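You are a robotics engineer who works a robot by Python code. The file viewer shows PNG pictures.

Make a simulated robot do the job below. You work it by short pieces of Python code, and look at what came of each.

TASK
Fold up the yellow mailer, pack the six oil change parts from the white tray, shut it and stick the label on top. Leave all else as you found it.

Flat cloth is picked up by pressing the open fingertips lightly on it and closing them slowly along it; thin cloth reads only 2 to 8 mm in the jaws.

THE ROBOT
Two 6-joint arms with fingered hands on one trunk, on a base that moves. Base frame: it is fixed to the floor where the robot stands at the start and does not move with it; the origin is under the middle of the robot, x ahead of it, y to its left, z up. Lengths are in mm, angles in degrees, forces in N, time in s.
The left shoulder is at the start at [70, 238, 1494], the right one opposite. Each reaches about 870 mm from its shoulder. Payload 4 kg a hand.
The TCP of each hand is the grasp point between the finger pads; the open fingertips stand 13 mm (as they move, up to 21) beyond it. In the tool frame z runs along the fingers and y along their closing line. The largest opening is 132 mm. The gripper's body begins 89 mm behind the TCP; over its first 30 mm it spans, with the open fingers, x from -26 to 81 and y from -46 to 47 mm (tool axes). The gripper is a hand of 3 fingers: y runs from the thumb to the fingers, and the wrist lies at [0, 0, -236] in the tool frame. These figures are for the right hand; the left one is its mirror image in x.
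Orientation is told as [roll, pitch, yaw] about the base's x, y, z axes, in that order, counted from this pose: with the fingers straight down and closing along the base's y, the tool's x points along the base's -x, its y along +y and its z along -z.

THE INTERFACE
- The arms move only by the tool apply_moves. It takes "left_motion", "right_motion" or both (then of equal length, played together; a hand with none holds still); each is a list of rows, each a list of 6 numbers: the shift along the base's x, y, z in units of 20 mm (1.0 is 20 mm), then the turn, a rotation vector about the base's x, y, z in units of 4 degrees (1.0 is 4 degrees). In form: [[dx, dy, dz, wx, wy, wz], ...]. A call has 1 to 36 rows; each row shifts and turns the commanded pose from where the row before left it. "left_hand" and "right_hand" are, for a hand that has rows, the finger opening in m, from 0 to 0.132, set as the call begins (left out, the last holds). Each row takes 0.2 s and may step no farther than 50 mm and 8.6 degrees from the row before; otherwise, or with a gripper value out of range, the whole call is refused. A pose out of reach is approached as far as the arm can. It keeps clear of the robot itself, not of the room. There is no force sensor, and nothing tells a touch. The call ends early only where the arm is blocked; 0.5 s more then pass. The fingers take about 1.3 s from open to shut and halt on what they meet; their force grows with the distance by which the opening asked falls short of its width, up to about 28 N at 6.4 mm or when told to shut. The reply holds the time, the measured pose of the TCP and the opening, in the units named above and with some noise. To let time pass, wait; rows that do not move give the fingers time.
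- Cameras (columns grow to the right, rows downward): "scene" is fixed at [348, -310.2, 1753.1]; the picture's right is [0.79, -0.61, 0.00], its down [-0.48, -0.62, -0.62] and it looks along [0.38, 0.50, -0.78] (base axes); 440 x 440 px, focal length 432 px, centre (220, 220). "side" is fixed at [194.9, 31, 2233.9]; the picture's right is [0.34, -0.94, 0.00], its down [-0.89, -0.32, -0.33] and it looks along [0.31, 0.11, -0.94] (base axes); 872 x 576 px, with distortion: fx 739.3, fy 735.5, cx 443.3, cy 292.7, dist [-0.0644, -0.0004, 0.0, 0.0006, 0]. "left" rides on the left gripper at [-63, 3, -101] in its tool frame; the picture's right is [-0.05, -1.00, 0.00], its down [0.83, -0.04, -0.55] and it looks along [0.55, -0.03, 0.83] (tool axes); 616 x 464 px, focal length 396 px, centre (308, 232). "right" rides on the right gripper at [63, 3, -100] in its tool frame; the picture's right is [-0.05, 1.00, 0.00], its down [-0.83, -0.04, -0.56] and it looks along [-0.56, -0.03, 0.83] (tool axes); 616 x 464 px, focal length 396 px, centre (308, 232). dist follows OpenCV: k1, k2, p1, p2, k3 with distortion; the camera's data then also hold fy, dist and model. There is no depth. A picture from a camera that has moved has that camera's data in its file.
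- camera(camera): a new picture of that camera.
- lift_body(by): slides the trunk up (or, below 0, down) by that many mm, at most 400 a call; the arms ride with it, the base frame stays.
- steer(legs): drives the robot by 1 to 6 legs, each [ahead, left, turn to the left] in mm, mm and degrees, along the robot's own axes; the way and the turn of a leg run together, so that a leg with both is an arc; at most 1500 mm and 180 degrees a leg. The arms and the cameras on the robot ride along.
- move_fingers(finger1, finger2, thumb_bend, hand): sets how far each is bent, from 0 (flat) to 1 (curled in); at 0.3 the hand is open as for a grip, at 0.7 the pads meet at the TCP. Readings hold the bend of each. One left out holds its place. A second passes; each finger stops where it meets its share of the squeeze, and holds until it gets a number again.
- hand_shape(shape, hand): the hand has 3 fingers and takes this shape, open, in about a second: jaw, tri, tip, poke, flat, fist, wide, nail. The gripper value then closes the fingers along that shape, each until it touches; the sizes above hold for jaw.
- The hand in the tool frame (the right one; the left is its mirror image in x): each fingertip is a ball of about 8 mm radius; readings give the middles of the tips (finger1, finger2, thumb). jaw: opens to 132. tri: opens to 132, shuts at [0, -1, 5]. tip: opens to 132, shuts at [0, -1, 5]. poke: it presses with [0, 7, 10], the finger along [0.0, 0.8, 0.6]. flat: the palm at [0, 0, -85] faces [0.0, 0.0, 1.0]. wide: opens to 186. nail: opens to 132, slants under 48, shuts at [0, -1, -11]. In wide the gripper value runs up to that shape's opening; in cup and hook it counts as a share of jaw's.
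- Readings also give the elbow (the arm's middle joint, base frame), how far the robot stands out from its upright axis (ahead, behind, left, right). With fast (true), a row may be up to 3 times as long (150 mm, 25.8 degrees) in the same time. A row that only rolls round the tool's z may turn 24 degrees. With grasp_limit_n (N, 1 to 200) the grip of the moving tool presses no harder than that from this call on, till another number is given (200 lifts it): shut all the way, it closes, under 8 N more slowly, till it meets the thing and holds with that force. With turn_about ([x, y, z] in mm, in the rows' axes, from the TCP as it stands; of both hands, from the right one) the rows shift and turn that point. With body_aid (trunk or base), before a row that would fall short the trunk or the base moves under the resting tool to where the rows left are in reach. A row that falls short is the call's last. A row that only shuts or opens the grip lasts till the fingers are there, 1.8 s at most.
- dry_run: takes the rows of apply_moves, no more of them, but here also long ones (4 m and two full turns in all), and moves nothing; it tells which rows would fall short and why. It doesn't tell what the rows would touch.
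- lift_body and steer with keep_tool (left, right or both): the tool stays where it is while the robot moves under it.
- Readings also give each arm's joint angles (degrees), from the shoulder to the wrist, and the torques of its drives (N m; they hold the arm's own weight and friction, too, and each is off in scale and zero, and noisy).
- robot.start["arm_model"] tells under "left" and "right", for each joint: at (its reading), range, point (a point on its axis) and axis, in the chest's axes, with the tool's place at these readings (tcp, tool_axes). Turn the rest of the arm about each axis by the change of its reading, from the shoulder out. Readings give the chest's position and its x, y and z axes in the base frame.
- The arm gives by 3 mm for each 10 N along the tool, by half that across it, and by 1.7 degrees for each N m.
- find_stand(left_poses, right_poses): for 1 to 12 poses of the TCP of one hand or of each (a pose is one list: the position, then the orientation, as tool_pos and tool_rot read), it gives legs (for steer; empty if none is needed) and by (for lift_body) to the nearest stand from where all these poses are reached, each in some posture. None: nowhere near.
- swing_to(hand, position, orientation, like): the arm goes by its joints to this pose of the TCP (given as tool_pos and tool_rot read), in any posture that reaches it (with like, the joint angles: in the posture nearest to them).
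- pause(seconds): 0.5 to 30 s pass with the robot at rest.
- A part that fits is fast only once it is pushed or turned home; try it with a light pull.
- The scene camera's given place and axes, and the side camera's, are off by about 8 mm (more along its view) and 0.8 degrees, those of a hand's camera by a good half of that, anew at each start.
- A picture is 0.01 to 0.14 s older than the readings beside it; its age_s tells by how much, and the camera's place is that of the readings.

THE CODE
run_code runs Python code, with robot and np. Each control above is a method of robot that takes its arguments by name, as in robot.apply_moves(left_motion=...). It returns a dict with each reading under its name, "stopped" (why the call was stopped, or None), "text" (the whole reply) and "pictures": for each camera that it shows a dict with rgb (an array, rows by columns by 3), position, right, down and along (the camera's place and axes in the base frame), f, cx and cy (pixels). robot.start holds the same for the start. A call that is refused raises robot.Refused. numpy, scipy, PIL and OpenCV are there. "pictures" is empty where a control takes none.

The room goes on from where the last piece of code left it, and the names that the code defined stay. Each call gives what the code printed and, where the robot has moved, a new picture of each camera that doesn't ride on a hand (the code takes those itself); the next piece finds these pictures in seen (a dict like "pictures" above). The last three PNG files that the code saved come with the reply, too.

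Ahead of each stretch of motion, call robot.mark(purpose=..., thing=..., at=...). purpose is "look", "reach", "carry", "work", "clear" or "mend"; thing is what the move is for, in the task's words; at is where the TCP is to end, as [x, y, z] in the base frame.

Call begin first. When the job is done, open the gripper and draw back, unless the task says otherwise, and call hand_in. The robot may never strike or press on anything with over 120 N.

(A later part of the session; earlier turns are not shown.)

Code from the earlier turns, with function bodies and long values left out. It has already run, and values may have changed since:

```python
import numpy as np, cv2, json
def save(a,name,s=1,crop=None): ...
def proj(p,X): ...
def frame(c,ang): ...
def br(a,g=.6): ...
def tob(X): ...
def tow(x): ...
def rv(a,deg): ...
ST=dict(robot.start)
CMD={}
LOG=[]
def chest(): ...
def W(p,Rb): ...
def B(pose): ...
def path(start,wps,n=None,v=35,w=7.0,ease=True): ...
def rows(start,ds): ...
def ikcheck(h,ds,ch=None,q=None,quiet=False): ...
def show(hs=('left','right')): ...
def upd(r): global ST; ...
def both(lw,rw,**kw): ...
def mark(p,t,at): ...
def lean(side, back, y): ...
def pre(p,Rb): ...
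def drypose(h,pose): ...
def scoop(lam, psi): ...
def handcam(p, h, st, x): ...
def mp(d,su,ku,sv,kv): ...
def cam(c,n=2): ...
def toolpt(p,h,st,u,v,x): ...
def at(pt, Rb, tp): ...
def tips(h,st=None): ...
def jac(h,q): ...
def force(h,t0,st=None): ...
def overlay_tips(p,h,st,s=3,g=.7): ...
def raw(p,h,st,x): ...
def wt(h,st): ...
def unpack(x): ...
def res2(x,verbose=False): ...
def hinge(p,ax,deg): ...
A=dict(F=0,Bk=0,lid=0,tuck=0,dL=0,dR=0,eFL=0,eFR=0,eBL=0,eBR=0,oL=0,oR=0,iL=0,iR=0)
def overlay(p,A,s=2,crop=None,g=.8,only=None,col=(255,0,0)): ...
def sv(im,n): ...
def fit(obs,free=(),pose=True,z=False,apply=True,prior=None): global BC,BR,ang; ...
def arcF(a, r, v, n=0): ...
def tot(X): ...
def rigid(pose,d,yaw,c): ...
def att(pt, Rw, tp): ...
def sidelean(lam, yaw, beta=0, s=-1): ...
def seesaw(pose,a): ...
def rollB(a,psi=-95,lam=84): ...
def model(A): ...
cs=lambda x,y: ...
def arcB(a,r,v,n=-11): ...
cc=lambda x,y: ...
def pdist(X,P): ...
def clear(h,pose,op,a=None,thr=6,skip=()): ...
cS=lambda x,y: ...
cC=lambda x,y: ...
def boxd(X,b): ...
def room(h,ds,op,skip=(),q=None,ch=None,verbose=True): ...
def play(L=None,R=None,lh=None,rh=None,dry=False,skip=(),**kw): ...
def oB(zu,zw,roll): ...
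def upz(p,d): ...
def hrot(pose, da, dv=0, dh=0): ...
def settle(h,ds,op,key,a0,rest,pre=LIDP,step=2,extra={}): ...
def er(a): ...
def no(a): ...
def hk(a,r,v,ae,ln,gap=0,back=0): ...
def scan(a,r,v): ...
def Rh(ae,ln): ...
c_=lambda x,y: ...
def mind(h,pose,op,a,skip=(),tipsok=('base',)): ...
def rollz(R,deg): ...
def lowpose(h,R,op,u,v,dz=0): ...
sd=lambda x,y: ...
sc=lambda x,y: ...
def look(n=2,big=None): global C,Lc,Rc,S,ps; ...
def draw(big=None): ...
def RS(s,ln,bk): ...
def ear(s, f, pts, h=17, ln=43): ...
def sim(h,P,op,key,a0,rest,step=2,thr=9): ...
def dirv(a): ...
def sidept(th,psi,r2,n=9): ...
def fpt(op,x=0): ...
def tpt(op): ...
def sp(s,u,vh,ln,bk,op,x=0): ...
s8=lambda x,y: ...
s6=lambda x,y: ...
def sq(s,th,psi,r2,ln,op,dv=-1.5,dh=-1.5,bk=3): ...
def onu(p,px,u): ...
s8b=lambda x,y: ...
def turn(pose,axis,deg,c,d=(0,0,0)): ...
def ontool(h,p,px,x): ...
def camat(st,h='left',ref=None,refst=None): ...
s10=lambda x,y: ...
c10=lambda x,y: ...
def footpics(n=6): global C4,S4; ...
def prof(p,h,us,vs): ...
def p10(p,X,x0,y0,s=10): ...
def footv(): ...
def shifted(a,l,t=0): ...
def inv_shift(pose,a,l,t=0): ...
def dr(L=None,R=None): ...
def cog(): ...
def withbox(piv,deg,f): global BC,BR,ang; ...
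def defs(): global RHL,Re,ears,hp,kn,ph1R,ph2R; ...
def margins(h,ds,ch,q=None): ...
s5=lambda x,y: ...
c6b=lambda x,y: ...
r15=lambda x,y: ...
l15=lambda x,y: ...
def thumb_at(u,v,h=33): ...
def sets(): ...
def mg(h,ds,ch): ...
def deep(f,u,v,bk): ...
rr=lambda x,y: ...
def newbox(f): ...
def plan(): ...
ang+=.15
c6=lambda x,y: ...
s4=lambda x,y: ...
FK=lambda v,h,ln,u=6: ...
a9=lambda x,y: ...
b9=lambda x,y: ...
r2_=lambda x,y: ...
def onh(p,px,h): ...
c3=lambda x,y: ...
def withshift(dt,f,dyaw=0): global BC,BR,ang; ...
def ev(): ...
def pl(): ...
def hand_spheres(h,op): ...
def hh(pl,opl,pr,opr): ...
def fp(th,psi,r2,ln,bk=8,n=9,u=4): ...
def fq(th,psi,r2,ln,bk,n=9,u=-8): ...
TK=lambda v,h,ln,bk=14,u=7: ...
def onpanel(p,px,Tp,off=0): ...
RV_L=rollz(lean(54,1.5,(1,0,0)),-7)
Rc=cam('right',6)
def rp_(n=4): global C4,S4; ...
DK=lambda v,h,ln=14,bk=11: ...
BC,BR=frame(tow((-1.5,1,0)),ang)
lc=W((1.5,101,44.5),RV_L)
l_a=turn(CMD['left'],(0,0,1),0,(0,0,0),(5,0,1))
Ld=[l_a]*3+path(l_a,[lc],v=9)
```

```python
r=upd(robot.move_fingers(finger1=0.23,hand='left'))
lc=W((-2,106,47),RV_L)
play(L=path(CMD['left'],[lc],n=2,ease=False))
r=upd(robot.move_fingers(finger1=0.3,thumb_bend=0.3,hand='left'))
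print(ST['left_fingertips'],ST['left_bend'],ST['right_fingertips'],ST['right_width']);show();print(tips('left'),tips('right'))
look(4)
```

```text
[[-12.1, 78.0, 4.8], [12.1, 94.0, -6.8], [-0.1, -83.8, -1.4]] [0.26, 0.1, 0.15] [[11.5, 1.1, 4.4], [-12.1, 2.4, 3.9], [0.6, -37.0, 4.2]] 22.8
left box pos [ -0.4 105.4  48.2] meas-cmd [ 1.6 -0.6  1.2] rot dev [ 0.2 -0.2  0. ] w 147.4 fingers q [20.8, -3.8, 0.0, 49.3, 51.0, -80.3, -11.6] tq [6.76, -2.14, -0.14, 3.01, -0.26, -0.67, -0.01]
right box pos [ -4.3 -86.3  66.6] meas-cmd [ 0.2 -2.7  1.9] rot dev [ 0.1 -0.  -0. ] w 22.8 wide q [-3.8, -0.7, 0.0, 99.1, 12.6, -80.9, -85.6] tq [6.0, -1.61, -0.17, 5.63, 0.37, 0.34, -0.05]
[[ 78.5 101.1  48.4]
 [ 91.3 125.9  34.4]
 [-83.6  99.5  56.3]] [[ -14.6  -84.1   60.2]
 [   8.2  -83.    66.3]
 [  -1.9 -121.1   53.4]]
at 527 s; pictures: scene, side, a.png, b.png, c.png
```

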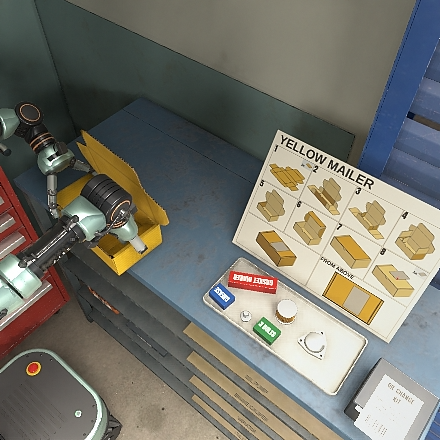

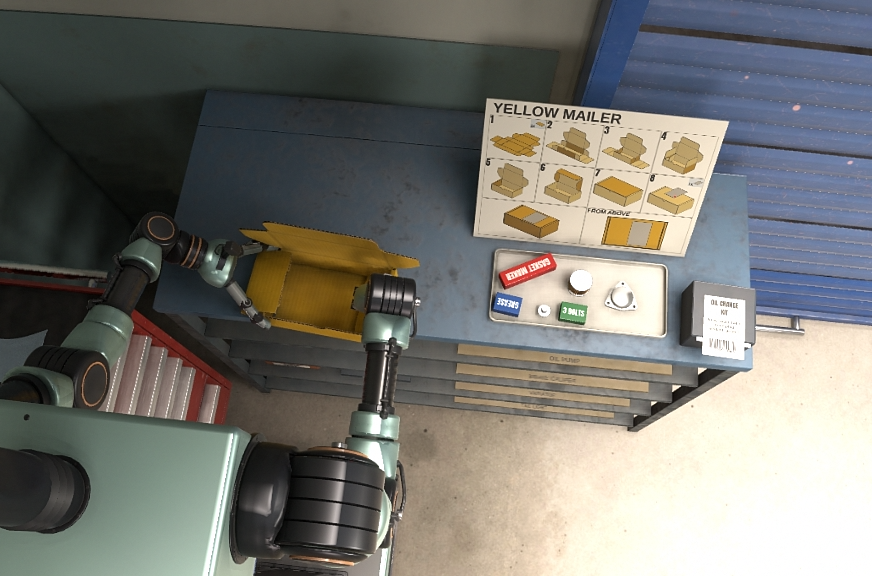

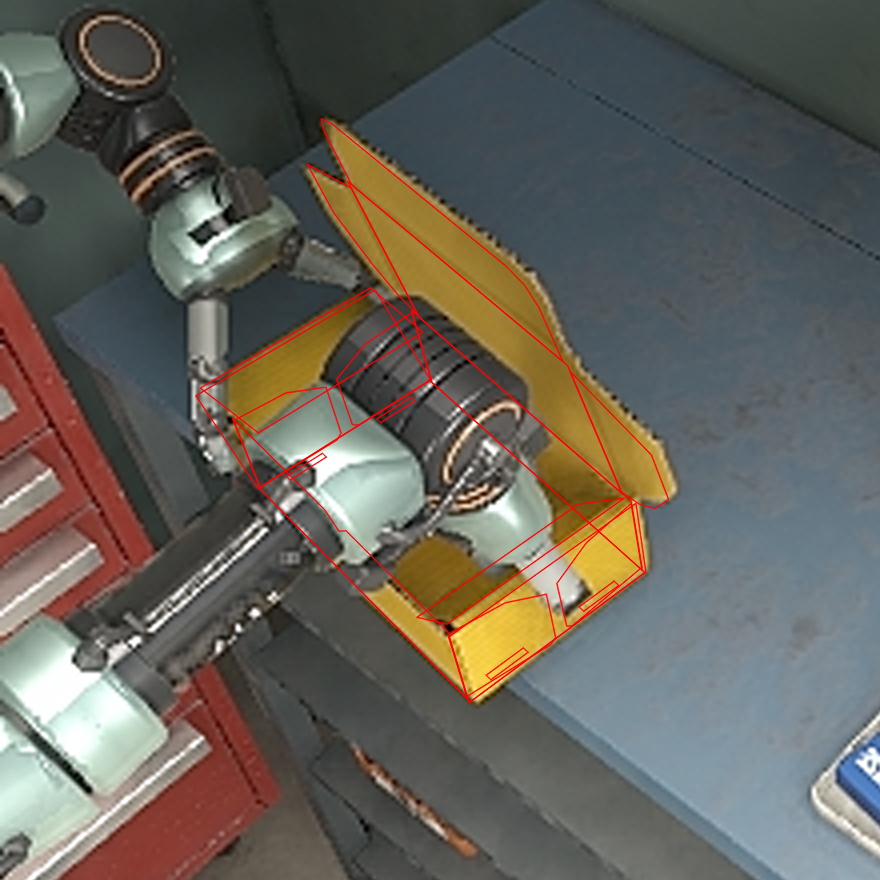

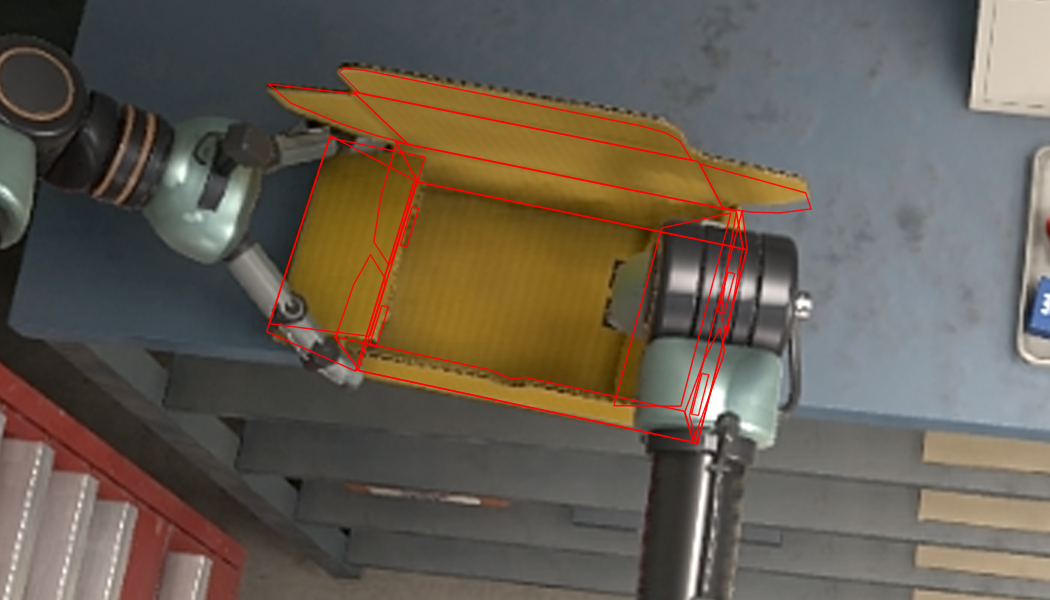

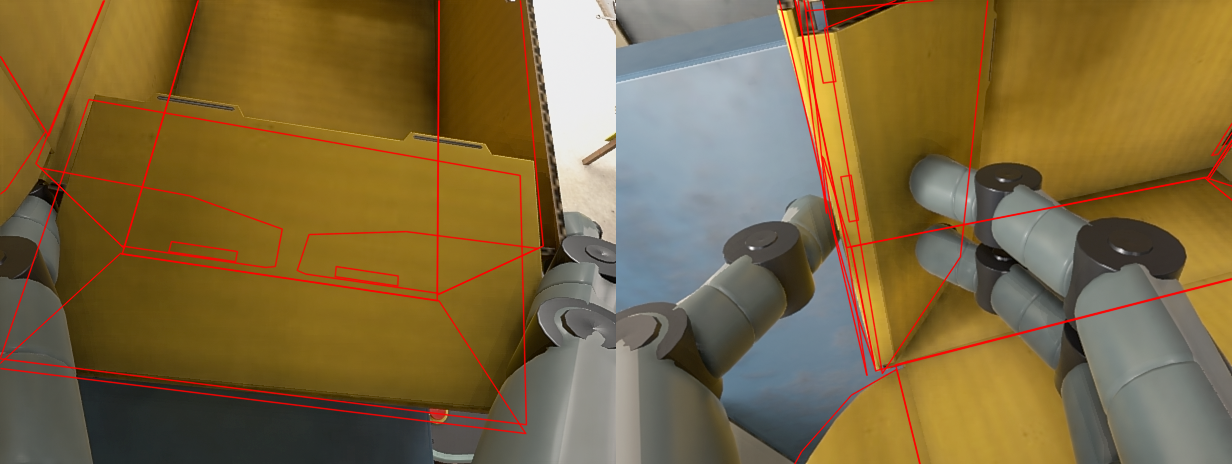

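```python
Rz=rv((0,0,1),0.8);c=tow((0,-110,0));BC,BR=frame(Rz@(BC-c)+c,ang+.8);ang+=.8
A.update(F=89.5,Bk=90.5)
T2=(0.5,-37,4.2)
DK=lambda v,h,ln=14,bk=11:at((3,v,h),RS(-1,ln,bk),T2)
wp=[DK(-120,32,13,11),DK(-121,11,11,8)]
for d in wp:
    p,R=B(d);print(p,(p+R@np.array((12,1.5,4))).round(),(p+R@np.array((-12,1.5,4))).round(),margins('right',[d],chest()))
P1=path(CMD['right'],wp,v=9)
mark('work','yellow mailer: press the right inner wall against the ears',wp[-1][0])
play(R=P1);print(ST['right_fingertips'],tips('right'),tips('left'));A.update(oR=90,iR=160);show();look(2)
```

```text
[  1.1 -84.8  44.1] [-10. -82.  38.] [ 14. -82.  43.] [np.float64(7.3)]
[  1.9 -85.5  22.1] [ -9. -83.  17.] [ 14. -83.  20.] [np.float64(6.6)]
[[12.4, 4.1, 5.9], [-12.2, 4.2, 5.3], [0.6, -37.0, 4.2]] [[ -10.2  -80.4   18.4]
 [  14.1  -80.5   22.5]
 [   2.2 -121.1   13.9]] [[ 79.4 100.2  48.2]
 [ 94.  125.   34.5]
 [-81.2 100.   56.4]]
left box pos [  2.1 105.3  48.3] meas-cmd [ 1.1 -0.7  1.3] rot dev [ 0.2 -0.2  0.3] w 147.3 fingers q [20.8, -3.9, 0.0, 49.2, 51.0, -80.3, -11.6] tq [7.46, -0.95, -0.15, 2.84, -0.24, -0.78, -0.05]
right box pos [  1.3 -85.6  25.1] meas-cmd [-0.6 -0.2  3. ] rot dev [ 0.2 -0.  -0.1] w 24.1 wide q [1.5, -2.3, 0.0, 87.2, 8.1, -79.7, -85.8] tq [5.86, 0.29, 0.03, 3.51, -0.57, 0.17, -0.05]
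at 528 s; pictures: scene, side, a.png, b.png, c.png
```

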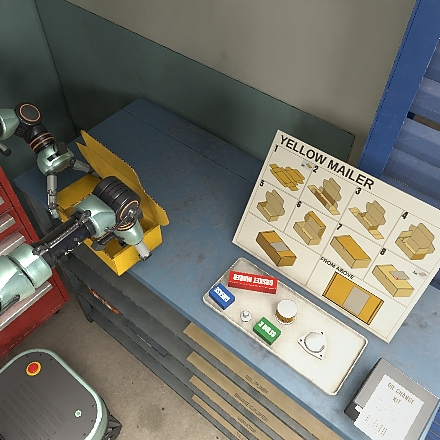

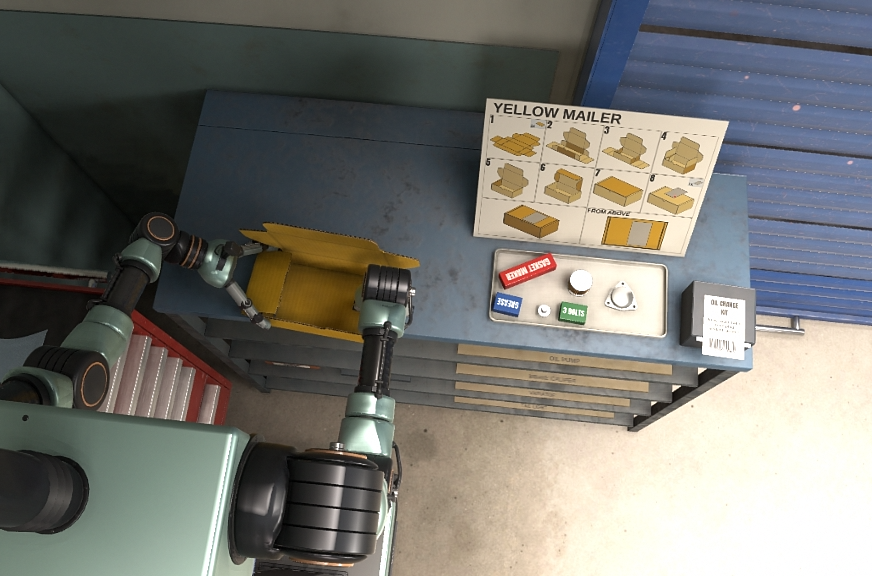

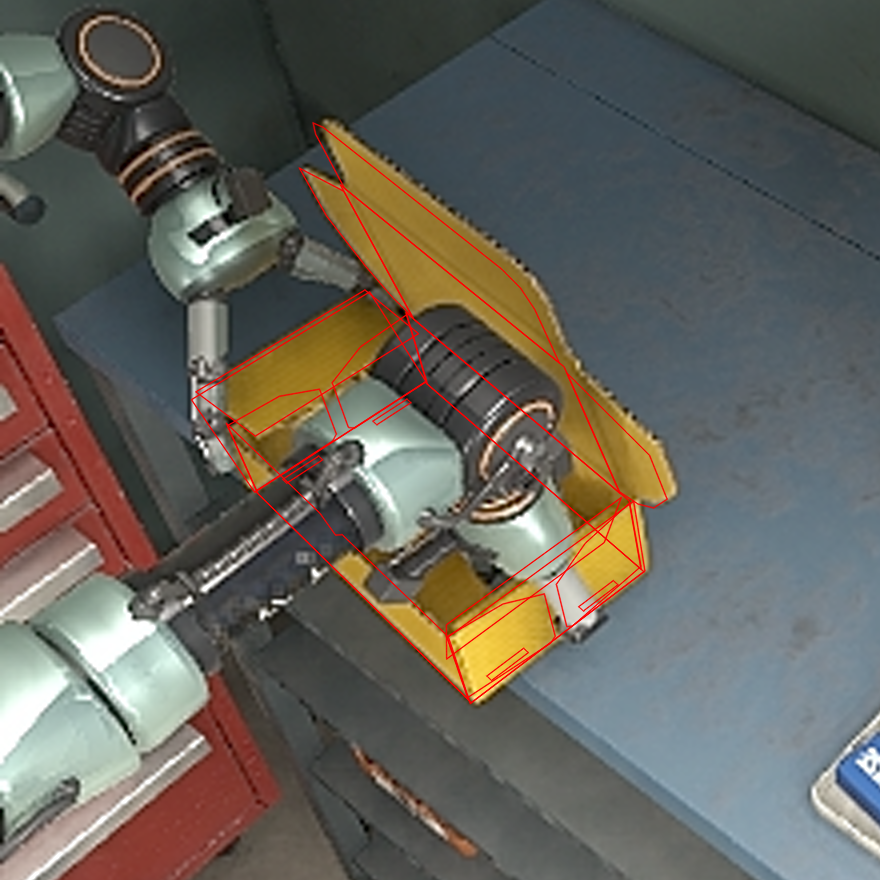

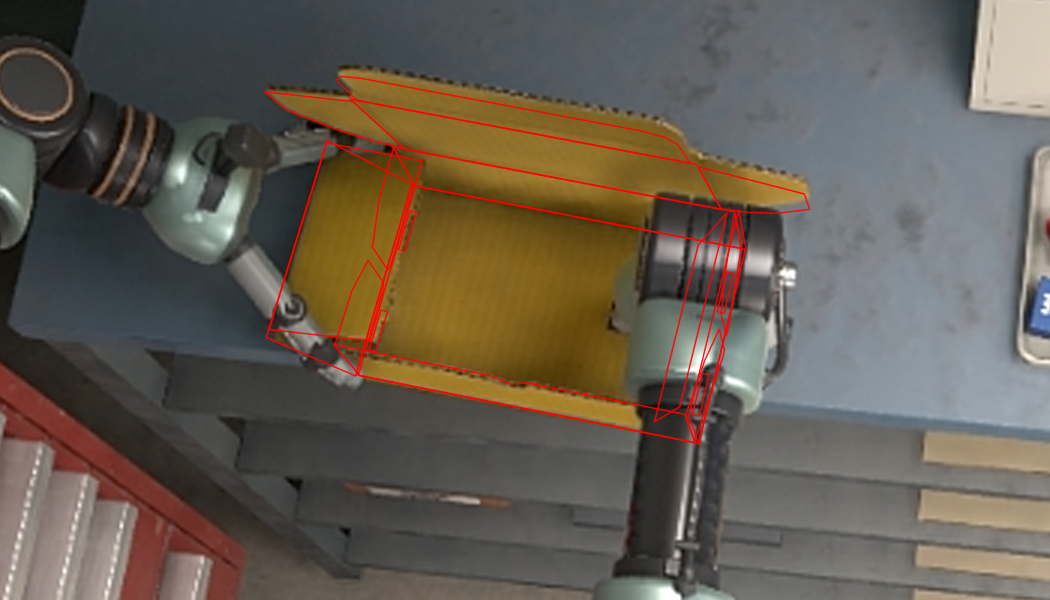

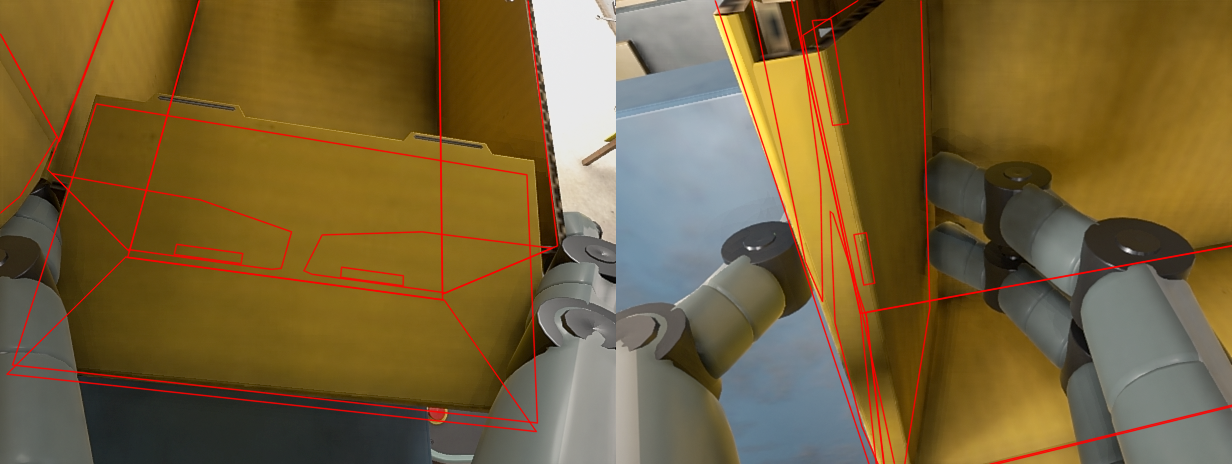

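```python
tr0=np.array(ST['right_joint torques'])
play(R=[CMD['right']],rh=0,grasp_limit_n=200);print(ST['right_fingertips'],ST['right_width'],tips('right'),tips('left'));A.update(iR=175);show();look(2)
```

```text
[[11.7, -7.5, -0.4], [-12.4, -7.1, 0.1], [-0.3, -27.5, 3.3]] 15.6 [[ -10.   -98.8   20.4]
 [  13.9  -98.3   23.3]
 [   2.9 -117.8   14.8]] [[ 80.3 102.8  47.3]
 [ 95.  127.6  33.6]
 [-81.8 102.7  55.2]]
left box pos [  3.  108.2  47.4] meas-cmd [2.  2.2 0.4] rot dev [ 0.3 -0.2  0.1] w 147.4 fingers q [20.8, -3.7, 0.0, 49.4, 51.1, -80.5, -11.6] tq [6.6, -3.32, -0.18, 3.06, 0.13, -0.44, 0.02]
right box pos [  1.4 -91.4  23. ] meas-cmd [-0.5 -5.9  0.9] rot dev [-0.3  0.1 -0. ] w 15.6 wide q [1.5, -2.0, 0.0, 86.9, 7.7, -79.5, -85.8] tq [8.18, -5.27, -0.1, 5.91, 1.54, 0.41, -0.09]
at 529 s; pictures: scene, side, a.png, b.png, c.png
```

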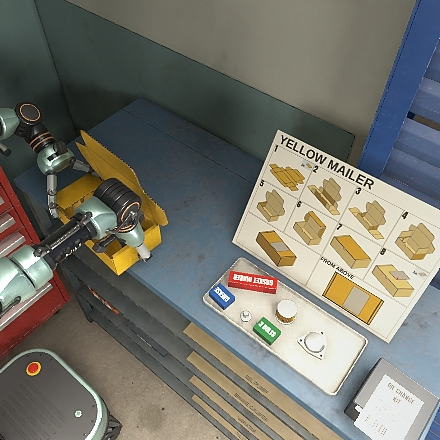

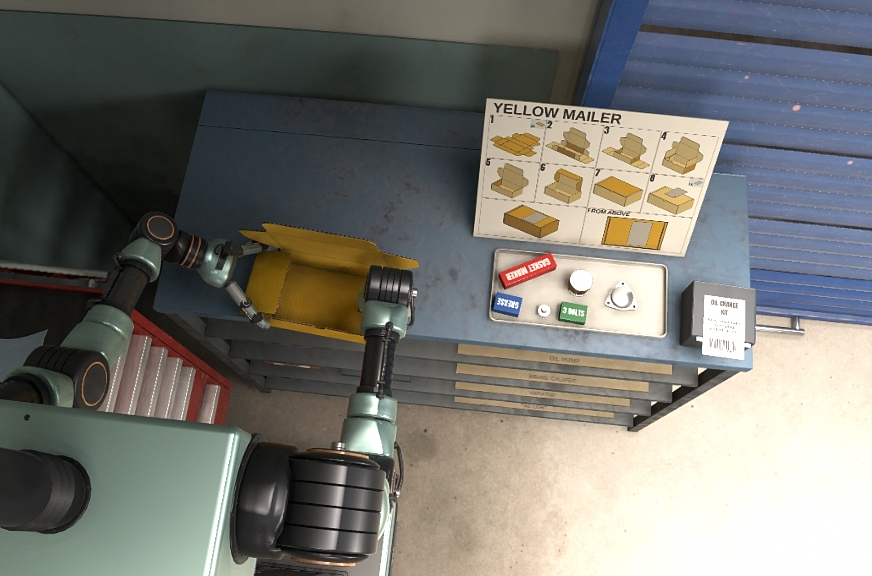

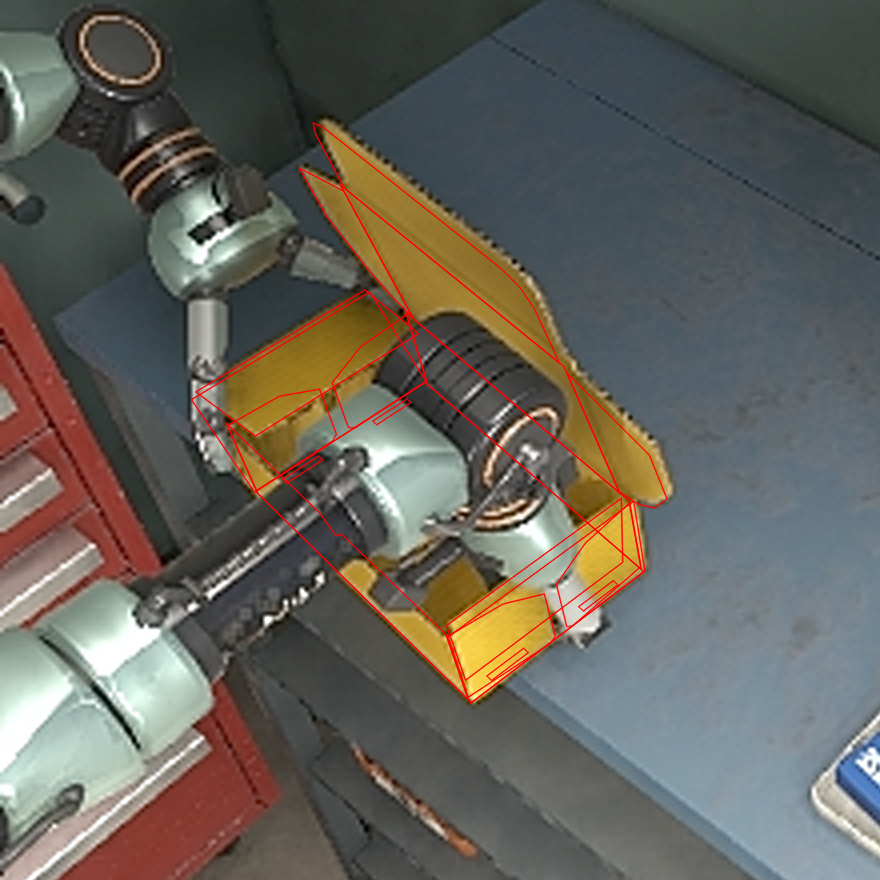

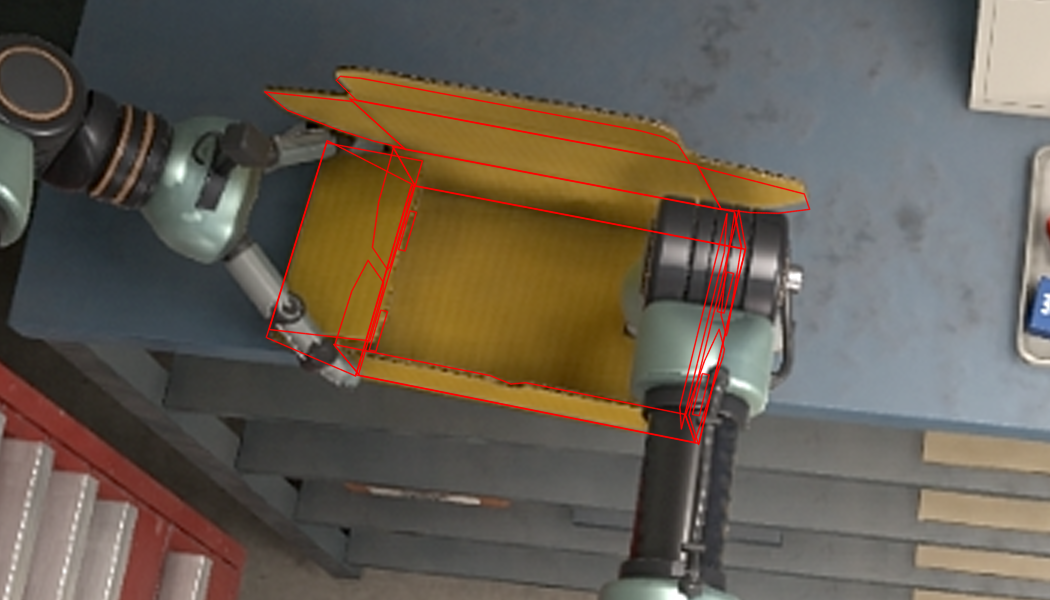

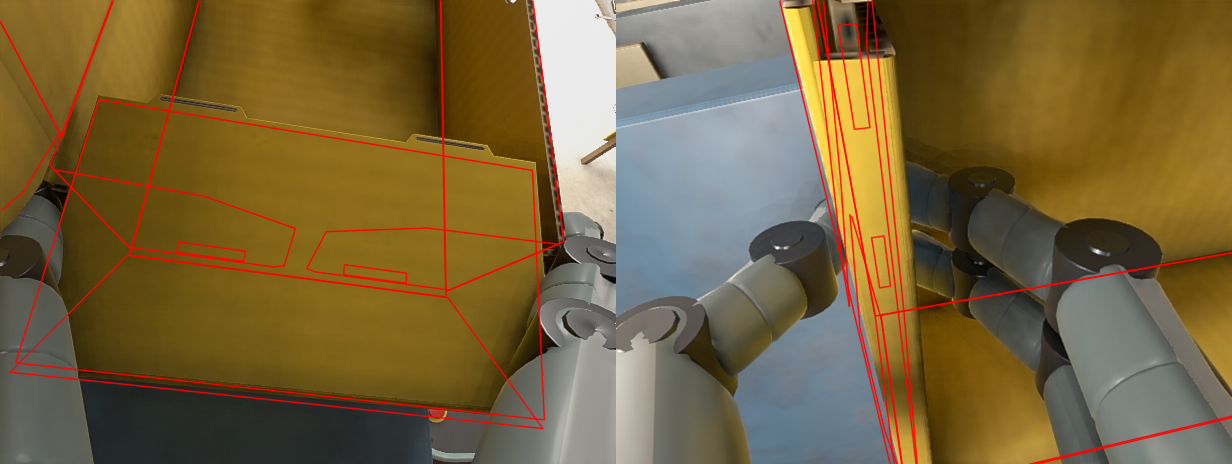

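```python
BC,BR=frame(tow((0.5,1.5,0)),ang)
def ridge(tag='a',n=6):
    global Rc
    Rc=cam('right',n);save(br(Rc['rgb'],1.0),tag+'.png',7,(160,0,310,110));print('cam',tob(Rc['position']))
ridge()
for px in((199,60),(272,57),(280,57),(232,25)):print(px,onu(Rc,px,-63.7).round(1),onh(Rc,px,71).round(1))
for uvh in((-63.7,-112.8,70),(-63.7,-106,70),(-63.7,-106,73),(-63.7,-104,70)):print(uvh,proj(Rc,tow(uvh))[0])
```

```text
cam [ -74.9 -109.7  108.5]
(199, 60) [ -63.7 -112.3   71.8] [ -63.5 -112.4   71. ]
(272, 57) [ -63.7 -106.1   72.8] [ -63.1 -105.9   71. ]
(280, 57) [ -63.7 -105.4   73. ] [ -63.1 -105.2   71. ]
(232, 25) [ -63.7 -108.9   61.2] [ -66.  -109.1   71. ]
(-63.7, -112.8, 70) [193.7  54.1]
(-63.7, -106, 70) [269.1  47.2]
(-63.7, -106, 73) [273.3  57.6]
(-63.7, -104, 70) [290.6  45.2]
at 529 s; pictures: a.png
```

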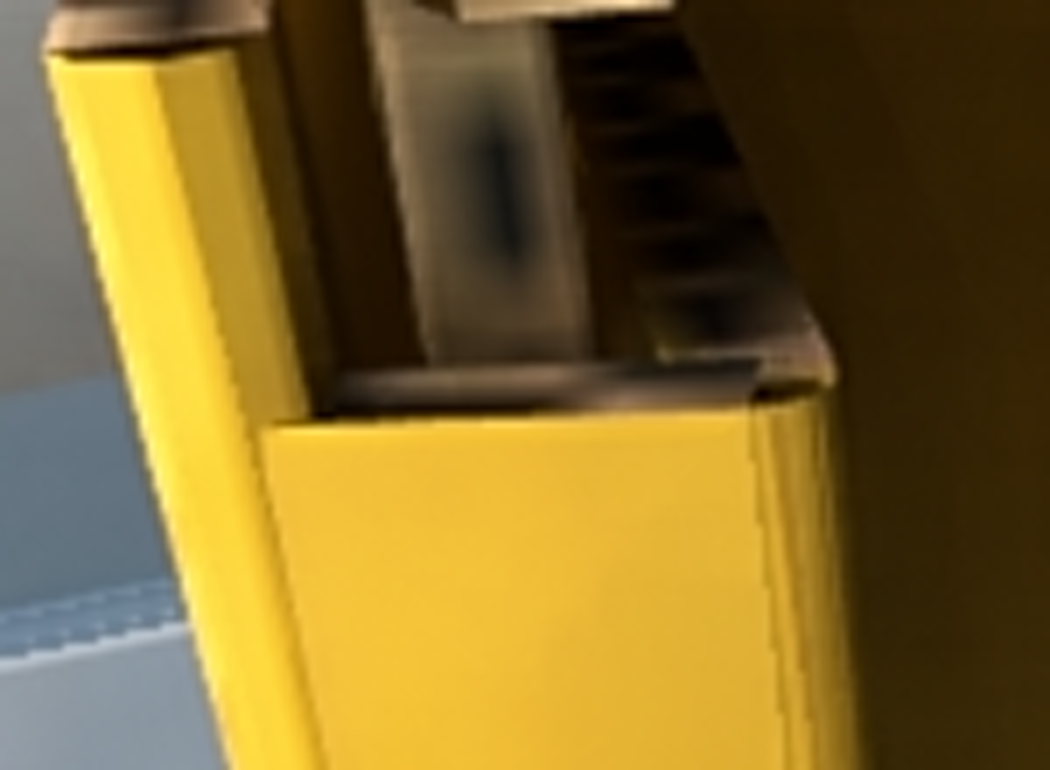

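```python
g1=turn(CMD['right'],(1,0,0),0,(0,0,0),(0,-4,-11))
mark('work','yellow mailer: press the right tabs into their slots',g1[0])
print(margins('right',[g1],chest()))
play(R=path(CMD['right'],[g1],n=4));print(ST['right_fingertips'],ST['right_width'],tips('right'),force('right',tr0));show();ridge()
```

```text
[np.float64(7.1)]
[[11.6, -7.0, 0.7], [-12.2, -5.7, 1.4], [0.2, -27.0, 1.3]] 14.2 [[ -10.4  -98.7   16. ]
 [  13.2  -97.3   19.1]
 [   1.4 -118.3   13.6]] [-5.2 -5.9 15.4]
left box pos [  0.8 107.6  48.9] meas-cmd [0.3 3.  1.9] rot dev [ 0.2 -0.3  0.4] w 146.2 fingers q [21.2, -3.8, 0.0, 48.4, 51.2, -80.2, -11.8] tq [6.69, -2.86, -0.14, 3.26, -0.04, -0.97, -0.07]
right box pos [  0.8 -92.   19.6] meas-cmd [-0.7 -1.   8.5] rot dev [-0.7 -0.5 -0.2] w 14.2 wide q [1.7, -1.9, 0.0, 85.9, 7.6, -78.4, -85.8] tq [3.24, -1.63, -0.21, -0.47, 0.21, 0.91, -0.05]
cam [ -75.4 -110.2  103.6]
at 531 s; pictures: scene, side, a.png
```

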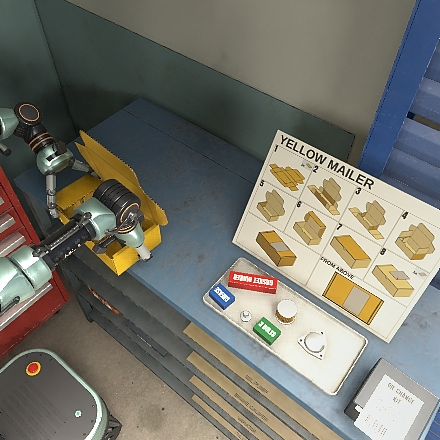

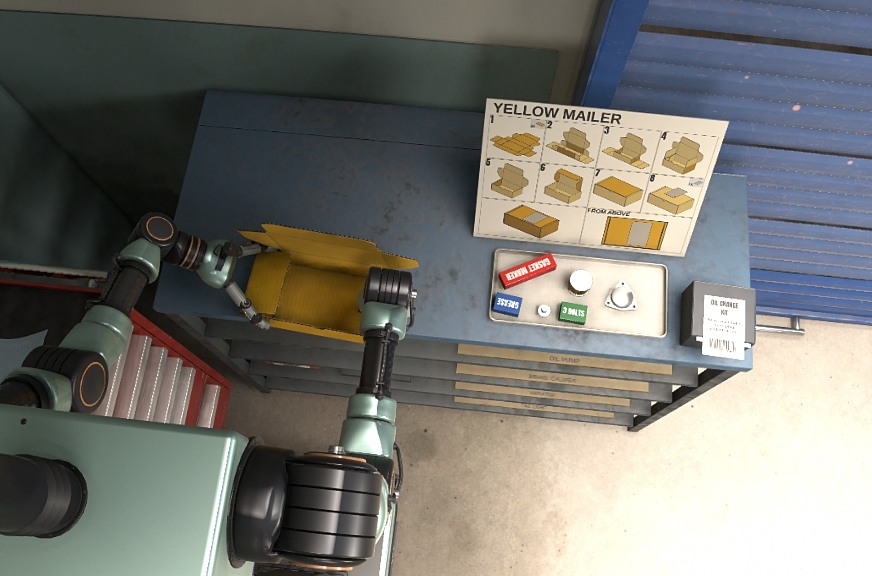

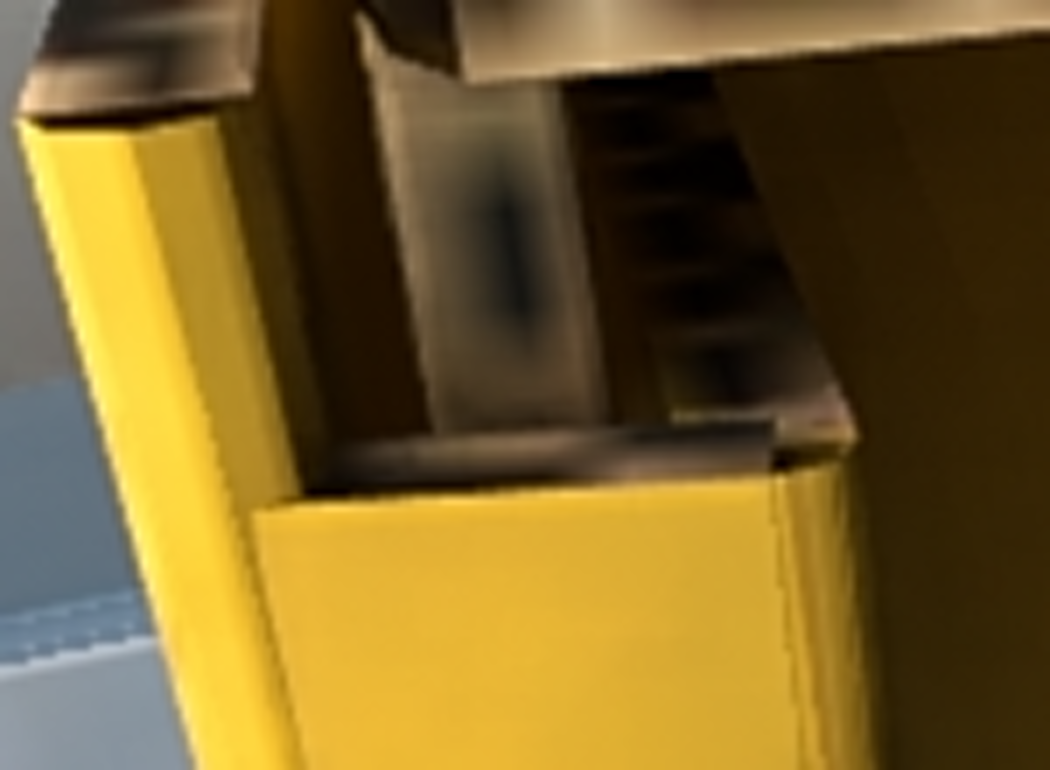

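```python
g2=turn(g1,(1,0,0),0,(0,0,0),(0,-1.5,-9))
play(R=path(CMD['right'],[g2],n=4));print(ST['right_fingertips'],ST['right_width'],tips('right'),force('right',tr0));show();ridge()
print(LOG[-1]['text'][:300])
```

```text
[[12.8, -4.3, 2.0], [-12.4, -4.9, 1.6], [0.7, -25.6, 1.0]] 14.6 [[  -9.3  -98.4   13.4]
 [  15.5  -99.1   17.5]
 [   3.  -119.5   12.6]] [-5.8 -6.  25.2]
left box pos [  0.6 105.9  48.7] meas-cmd [0.1 1.4 1.7] rot dev [-0.  -0.2  0.2] w 146.0 fingers q [21.3, -3.8, 0.0, 48.2, 51.2, -80.1, -11.8] tq [7.05, -2.64, -0.18, 3.41, 0.22, -1.31, -0.13]
right box pos [  2.9 -94.5  18. ] meas-cmd [ 1.5 -2.  15.9] rot dev [-1.  -0.8 -0.2] w 14.6 wide q [1.9, -1.7, 0.0, 85.1, 7.5, -77.6, -85.9] tq [-0.93, -0.81, -0.11, -3.27, 0.02, 0.74, -0.09]
cam [ -73.4 -110.3  101.7]
time_s: 531.7
left_tool_pos: [525.8, 483.5, 931.3]
left_tool_rot: [-8.4, -53.6, -70.8]
left_width: 146.0
left_shape: fingers
left_bend: [0.27, 0.11, 0.16]
left_fingertips: [[-11.7, 76.4, 5.0], [12.1, 94.0, -6.8], [0.3, -83.6, -0.7]]
left_joint angles: [21.3, -3.8, 0.0, 48.2, 51.2, -80.1, -11.8]
left
at 532 s; pictures: scene, side, a.png
```

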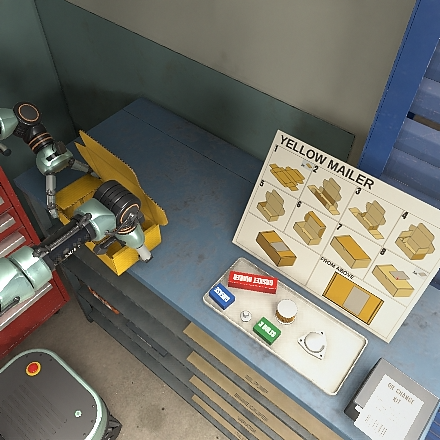

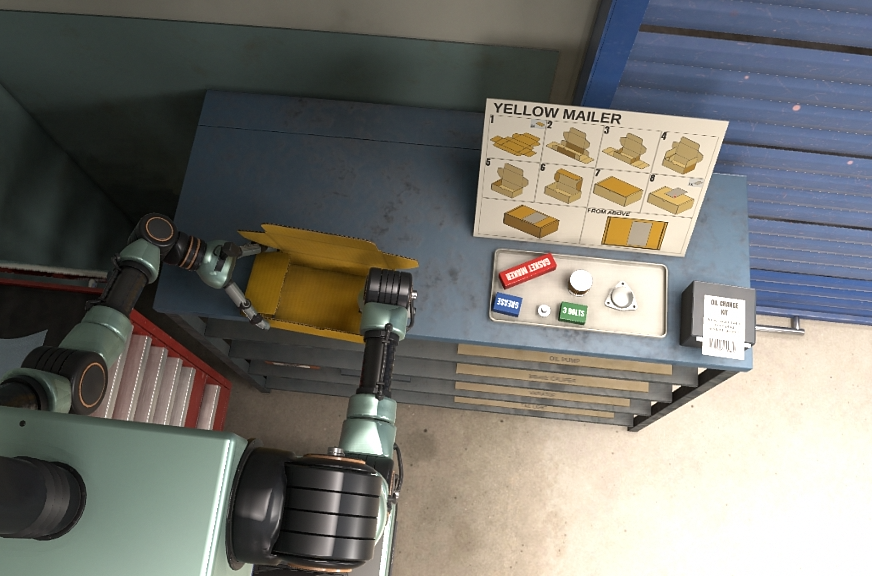

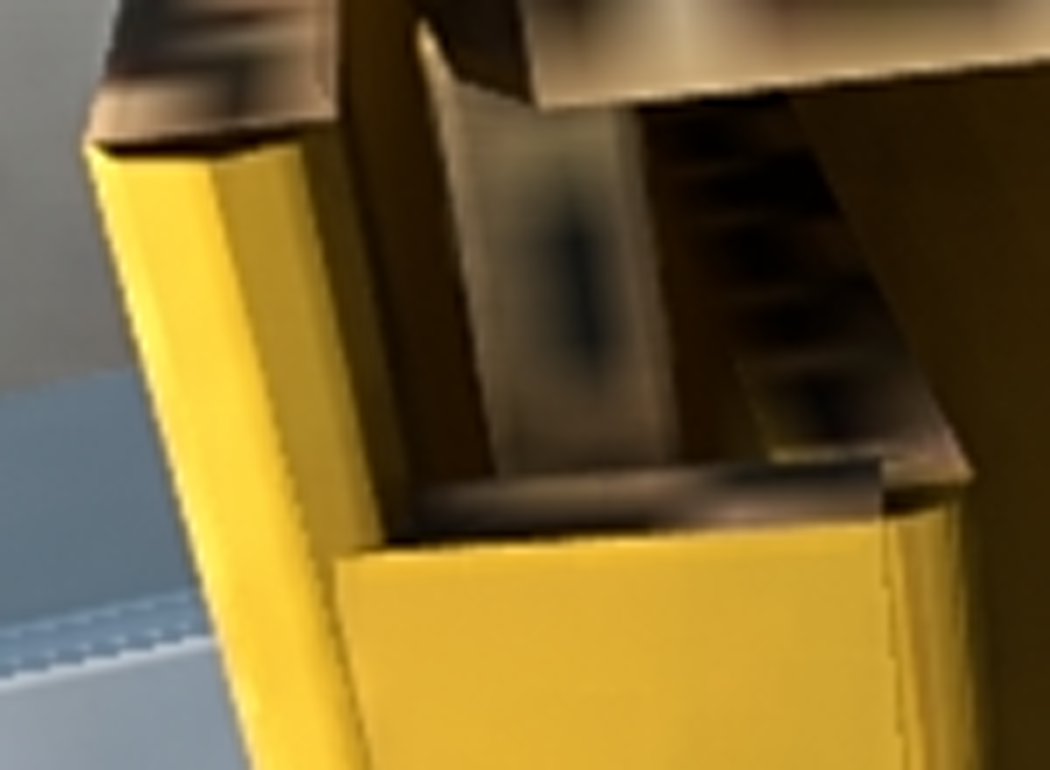

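```python
g3=turn(g2,(1,0,0),0,(0,0,0),(0,-2,13))
mark('clear','right inner wall of the mailer',g3[0])
play(R=path(CMD['right'],[g3],n=3))
play(R=[g3],rh=44);print(ST['right_fingertips'],ST['right_width'],tips('right'));show();A.update(iR=180,oR=90);look(2);ridge()
```

```text
[[12.5, 29.3, 5.0], [-12.5, 29.5, 4.4], [-0.7, -50.4, 3.9]] 62.4 [[  -7.5  -63.    18.9]
 [  17.2  -62.9   23.2]
 [   7.6 -141.5    7.5]]
left box pos [  0.8 106.   48.2] meas-cmd [0.3 1.5 1.2] rot dev [ 0.2 -0.1  0.1] w 145.9 fingers q [21.0, -3.9, 0.0, 49.0, 51.0, -80.5, -11.6] tq [7.5, -1.58, -0.11, 2.89, -0.33, -0.52, -0.05]
right box pos [  5.  -92.7  20.3] meas-cmd [3.5 1.8 5.2] rot dev [-0.4 -0.3 -0. ] w 62.4 wide q [2.0, -1.5, 0.0, 85.8, 8.3, -78.5, -86.0] tq [4.57, 1.38, -0.03, 2.16, -0.75, -0.14, 0.05]
cam [ -72.  -113.9  104.5]
at 543 s; pictures: scene, side, b.png, c.png, a.png
```

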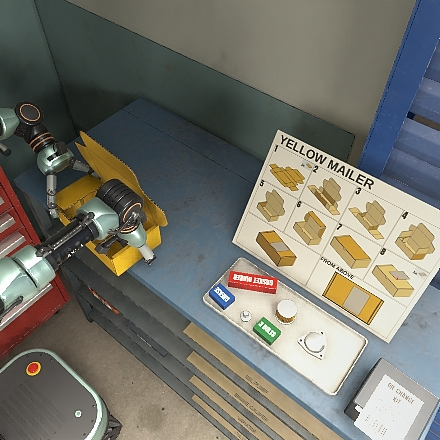

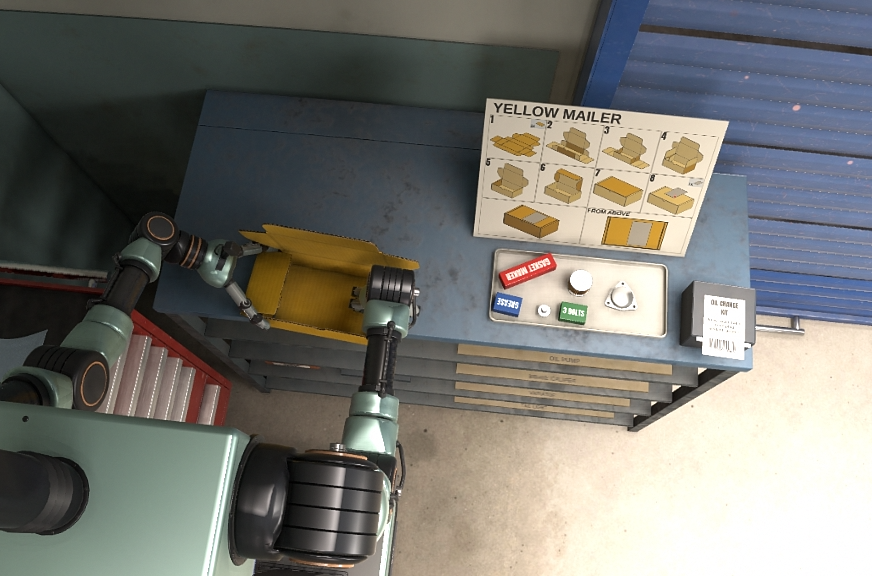

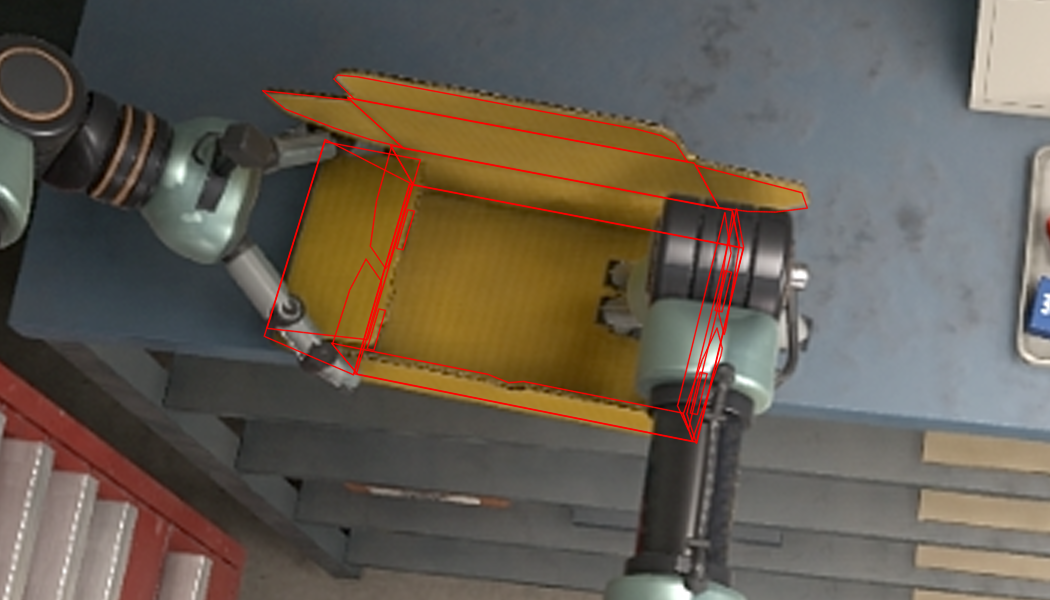

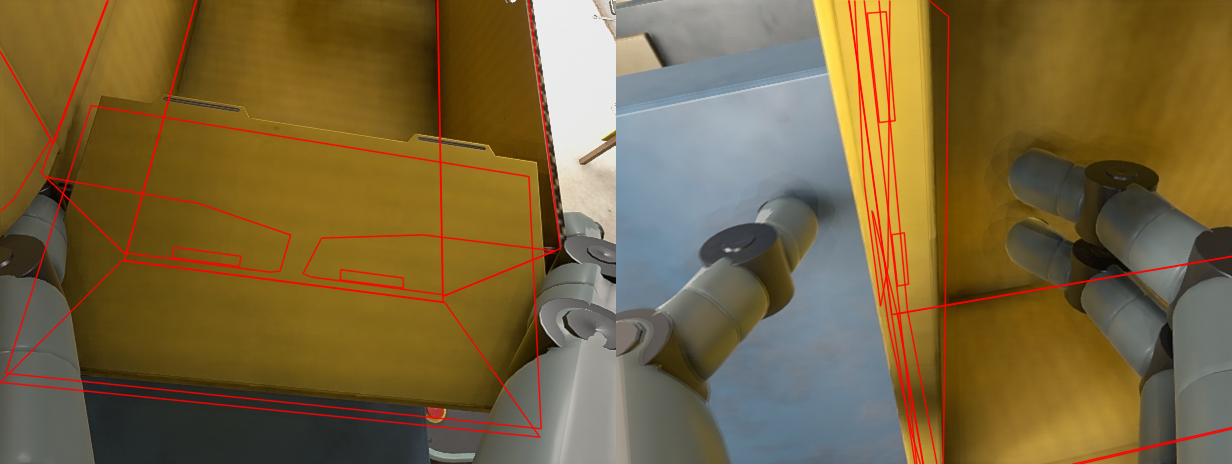

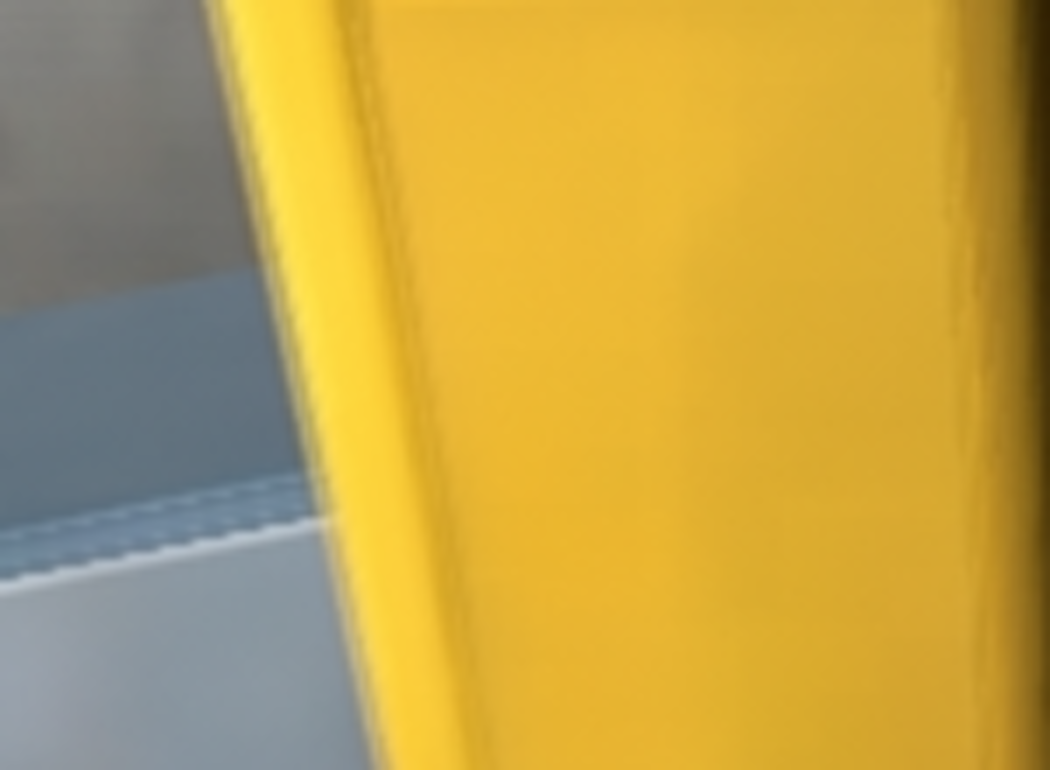

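```python
BC,BR=frame(tow((-1,-0.8,0)),ang)
Rp=RS(-1,11,3);FM=(0,30,5)
e1=W((3,-95,84),RS(-1,12,7));e2=at((0,-103.5,88),Rp,FM)
P=path(CMD['right'],[W((3,-94,40),RS(-1,11,8)),e1,W((1,-112,94),RS(-1,11,5)),e2],v=22)
print(margins('right',P+[upz(e2,-28)],chest()),[clear('right',d,44,thr=5) for d in P])
if play(R=P,dry=True):
    mark('reach','yellow mailer: top of the right inner wall',e2[0])
    play(R=P);print(ST['right_fingertips'],ST['right_width'],tips('right'));show();look(3)
```

```text
[np.float64(8.0), np.float64(8.0), np.float64(8.3), np.float64(8.7), np.float64(10.7), np.float64(13.7), np.float64(15.3), np.float64(14.8)] [['eFR:Ttip 1', 'eBR:Ttip -2', 'oR:Ttip -0'], ['eFR:Ttip 2', 'eBR:Ttip -2', 'oR:Ttip -0'], ['eFR:Ttip 2', 'eBR:Ttip -2', 'oR:Ttip 0'], ['oR:Ttip 0'], [], [], []]
right room {}
right rows 7 ik err 0.0 margin 8 maxstep 4 end q [  4.   6.   0.  95.  17. -95. -83.] []
every row is in reach

[[12.5, 29.3, 5.0], [-11.6, 30.2, 4.8], [0.1, -31.8, 4.3]] 44.7 [[ -11.6 -105.4   87.5]
 [  12.5 -104.5   89.1]
 [   1.3 -165.5   77.1]]
left box pos [  1.7 106.3  48.2] meas-cmd [0.2 1.  1.2] rot dev [ 0.1 -0.1  0. ] w 145.7 fingers q [20.8, -3.8, 0.0, 49.3, 51.0, -80.7, -11.6] tq [7.11, -2.0, -0.11, 3.36, -0.36, 0.05, -0.01]
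right box pos [   0.9 -135.1   87.4] meas-cmd [ 0.9 -1.2  0.2] rot dev [ 0.1  0.1 -0.1] w 44.7 wide q [3.9, 6.3, 0.0, 95.8, 17.2, -95.4, -82.3] tq [7.74, 1.2, -0.13, 5.84, -0.08, 0.19, -0.03]
at 548 s; pictures: scene, side, a.png, b.png, c.png
```

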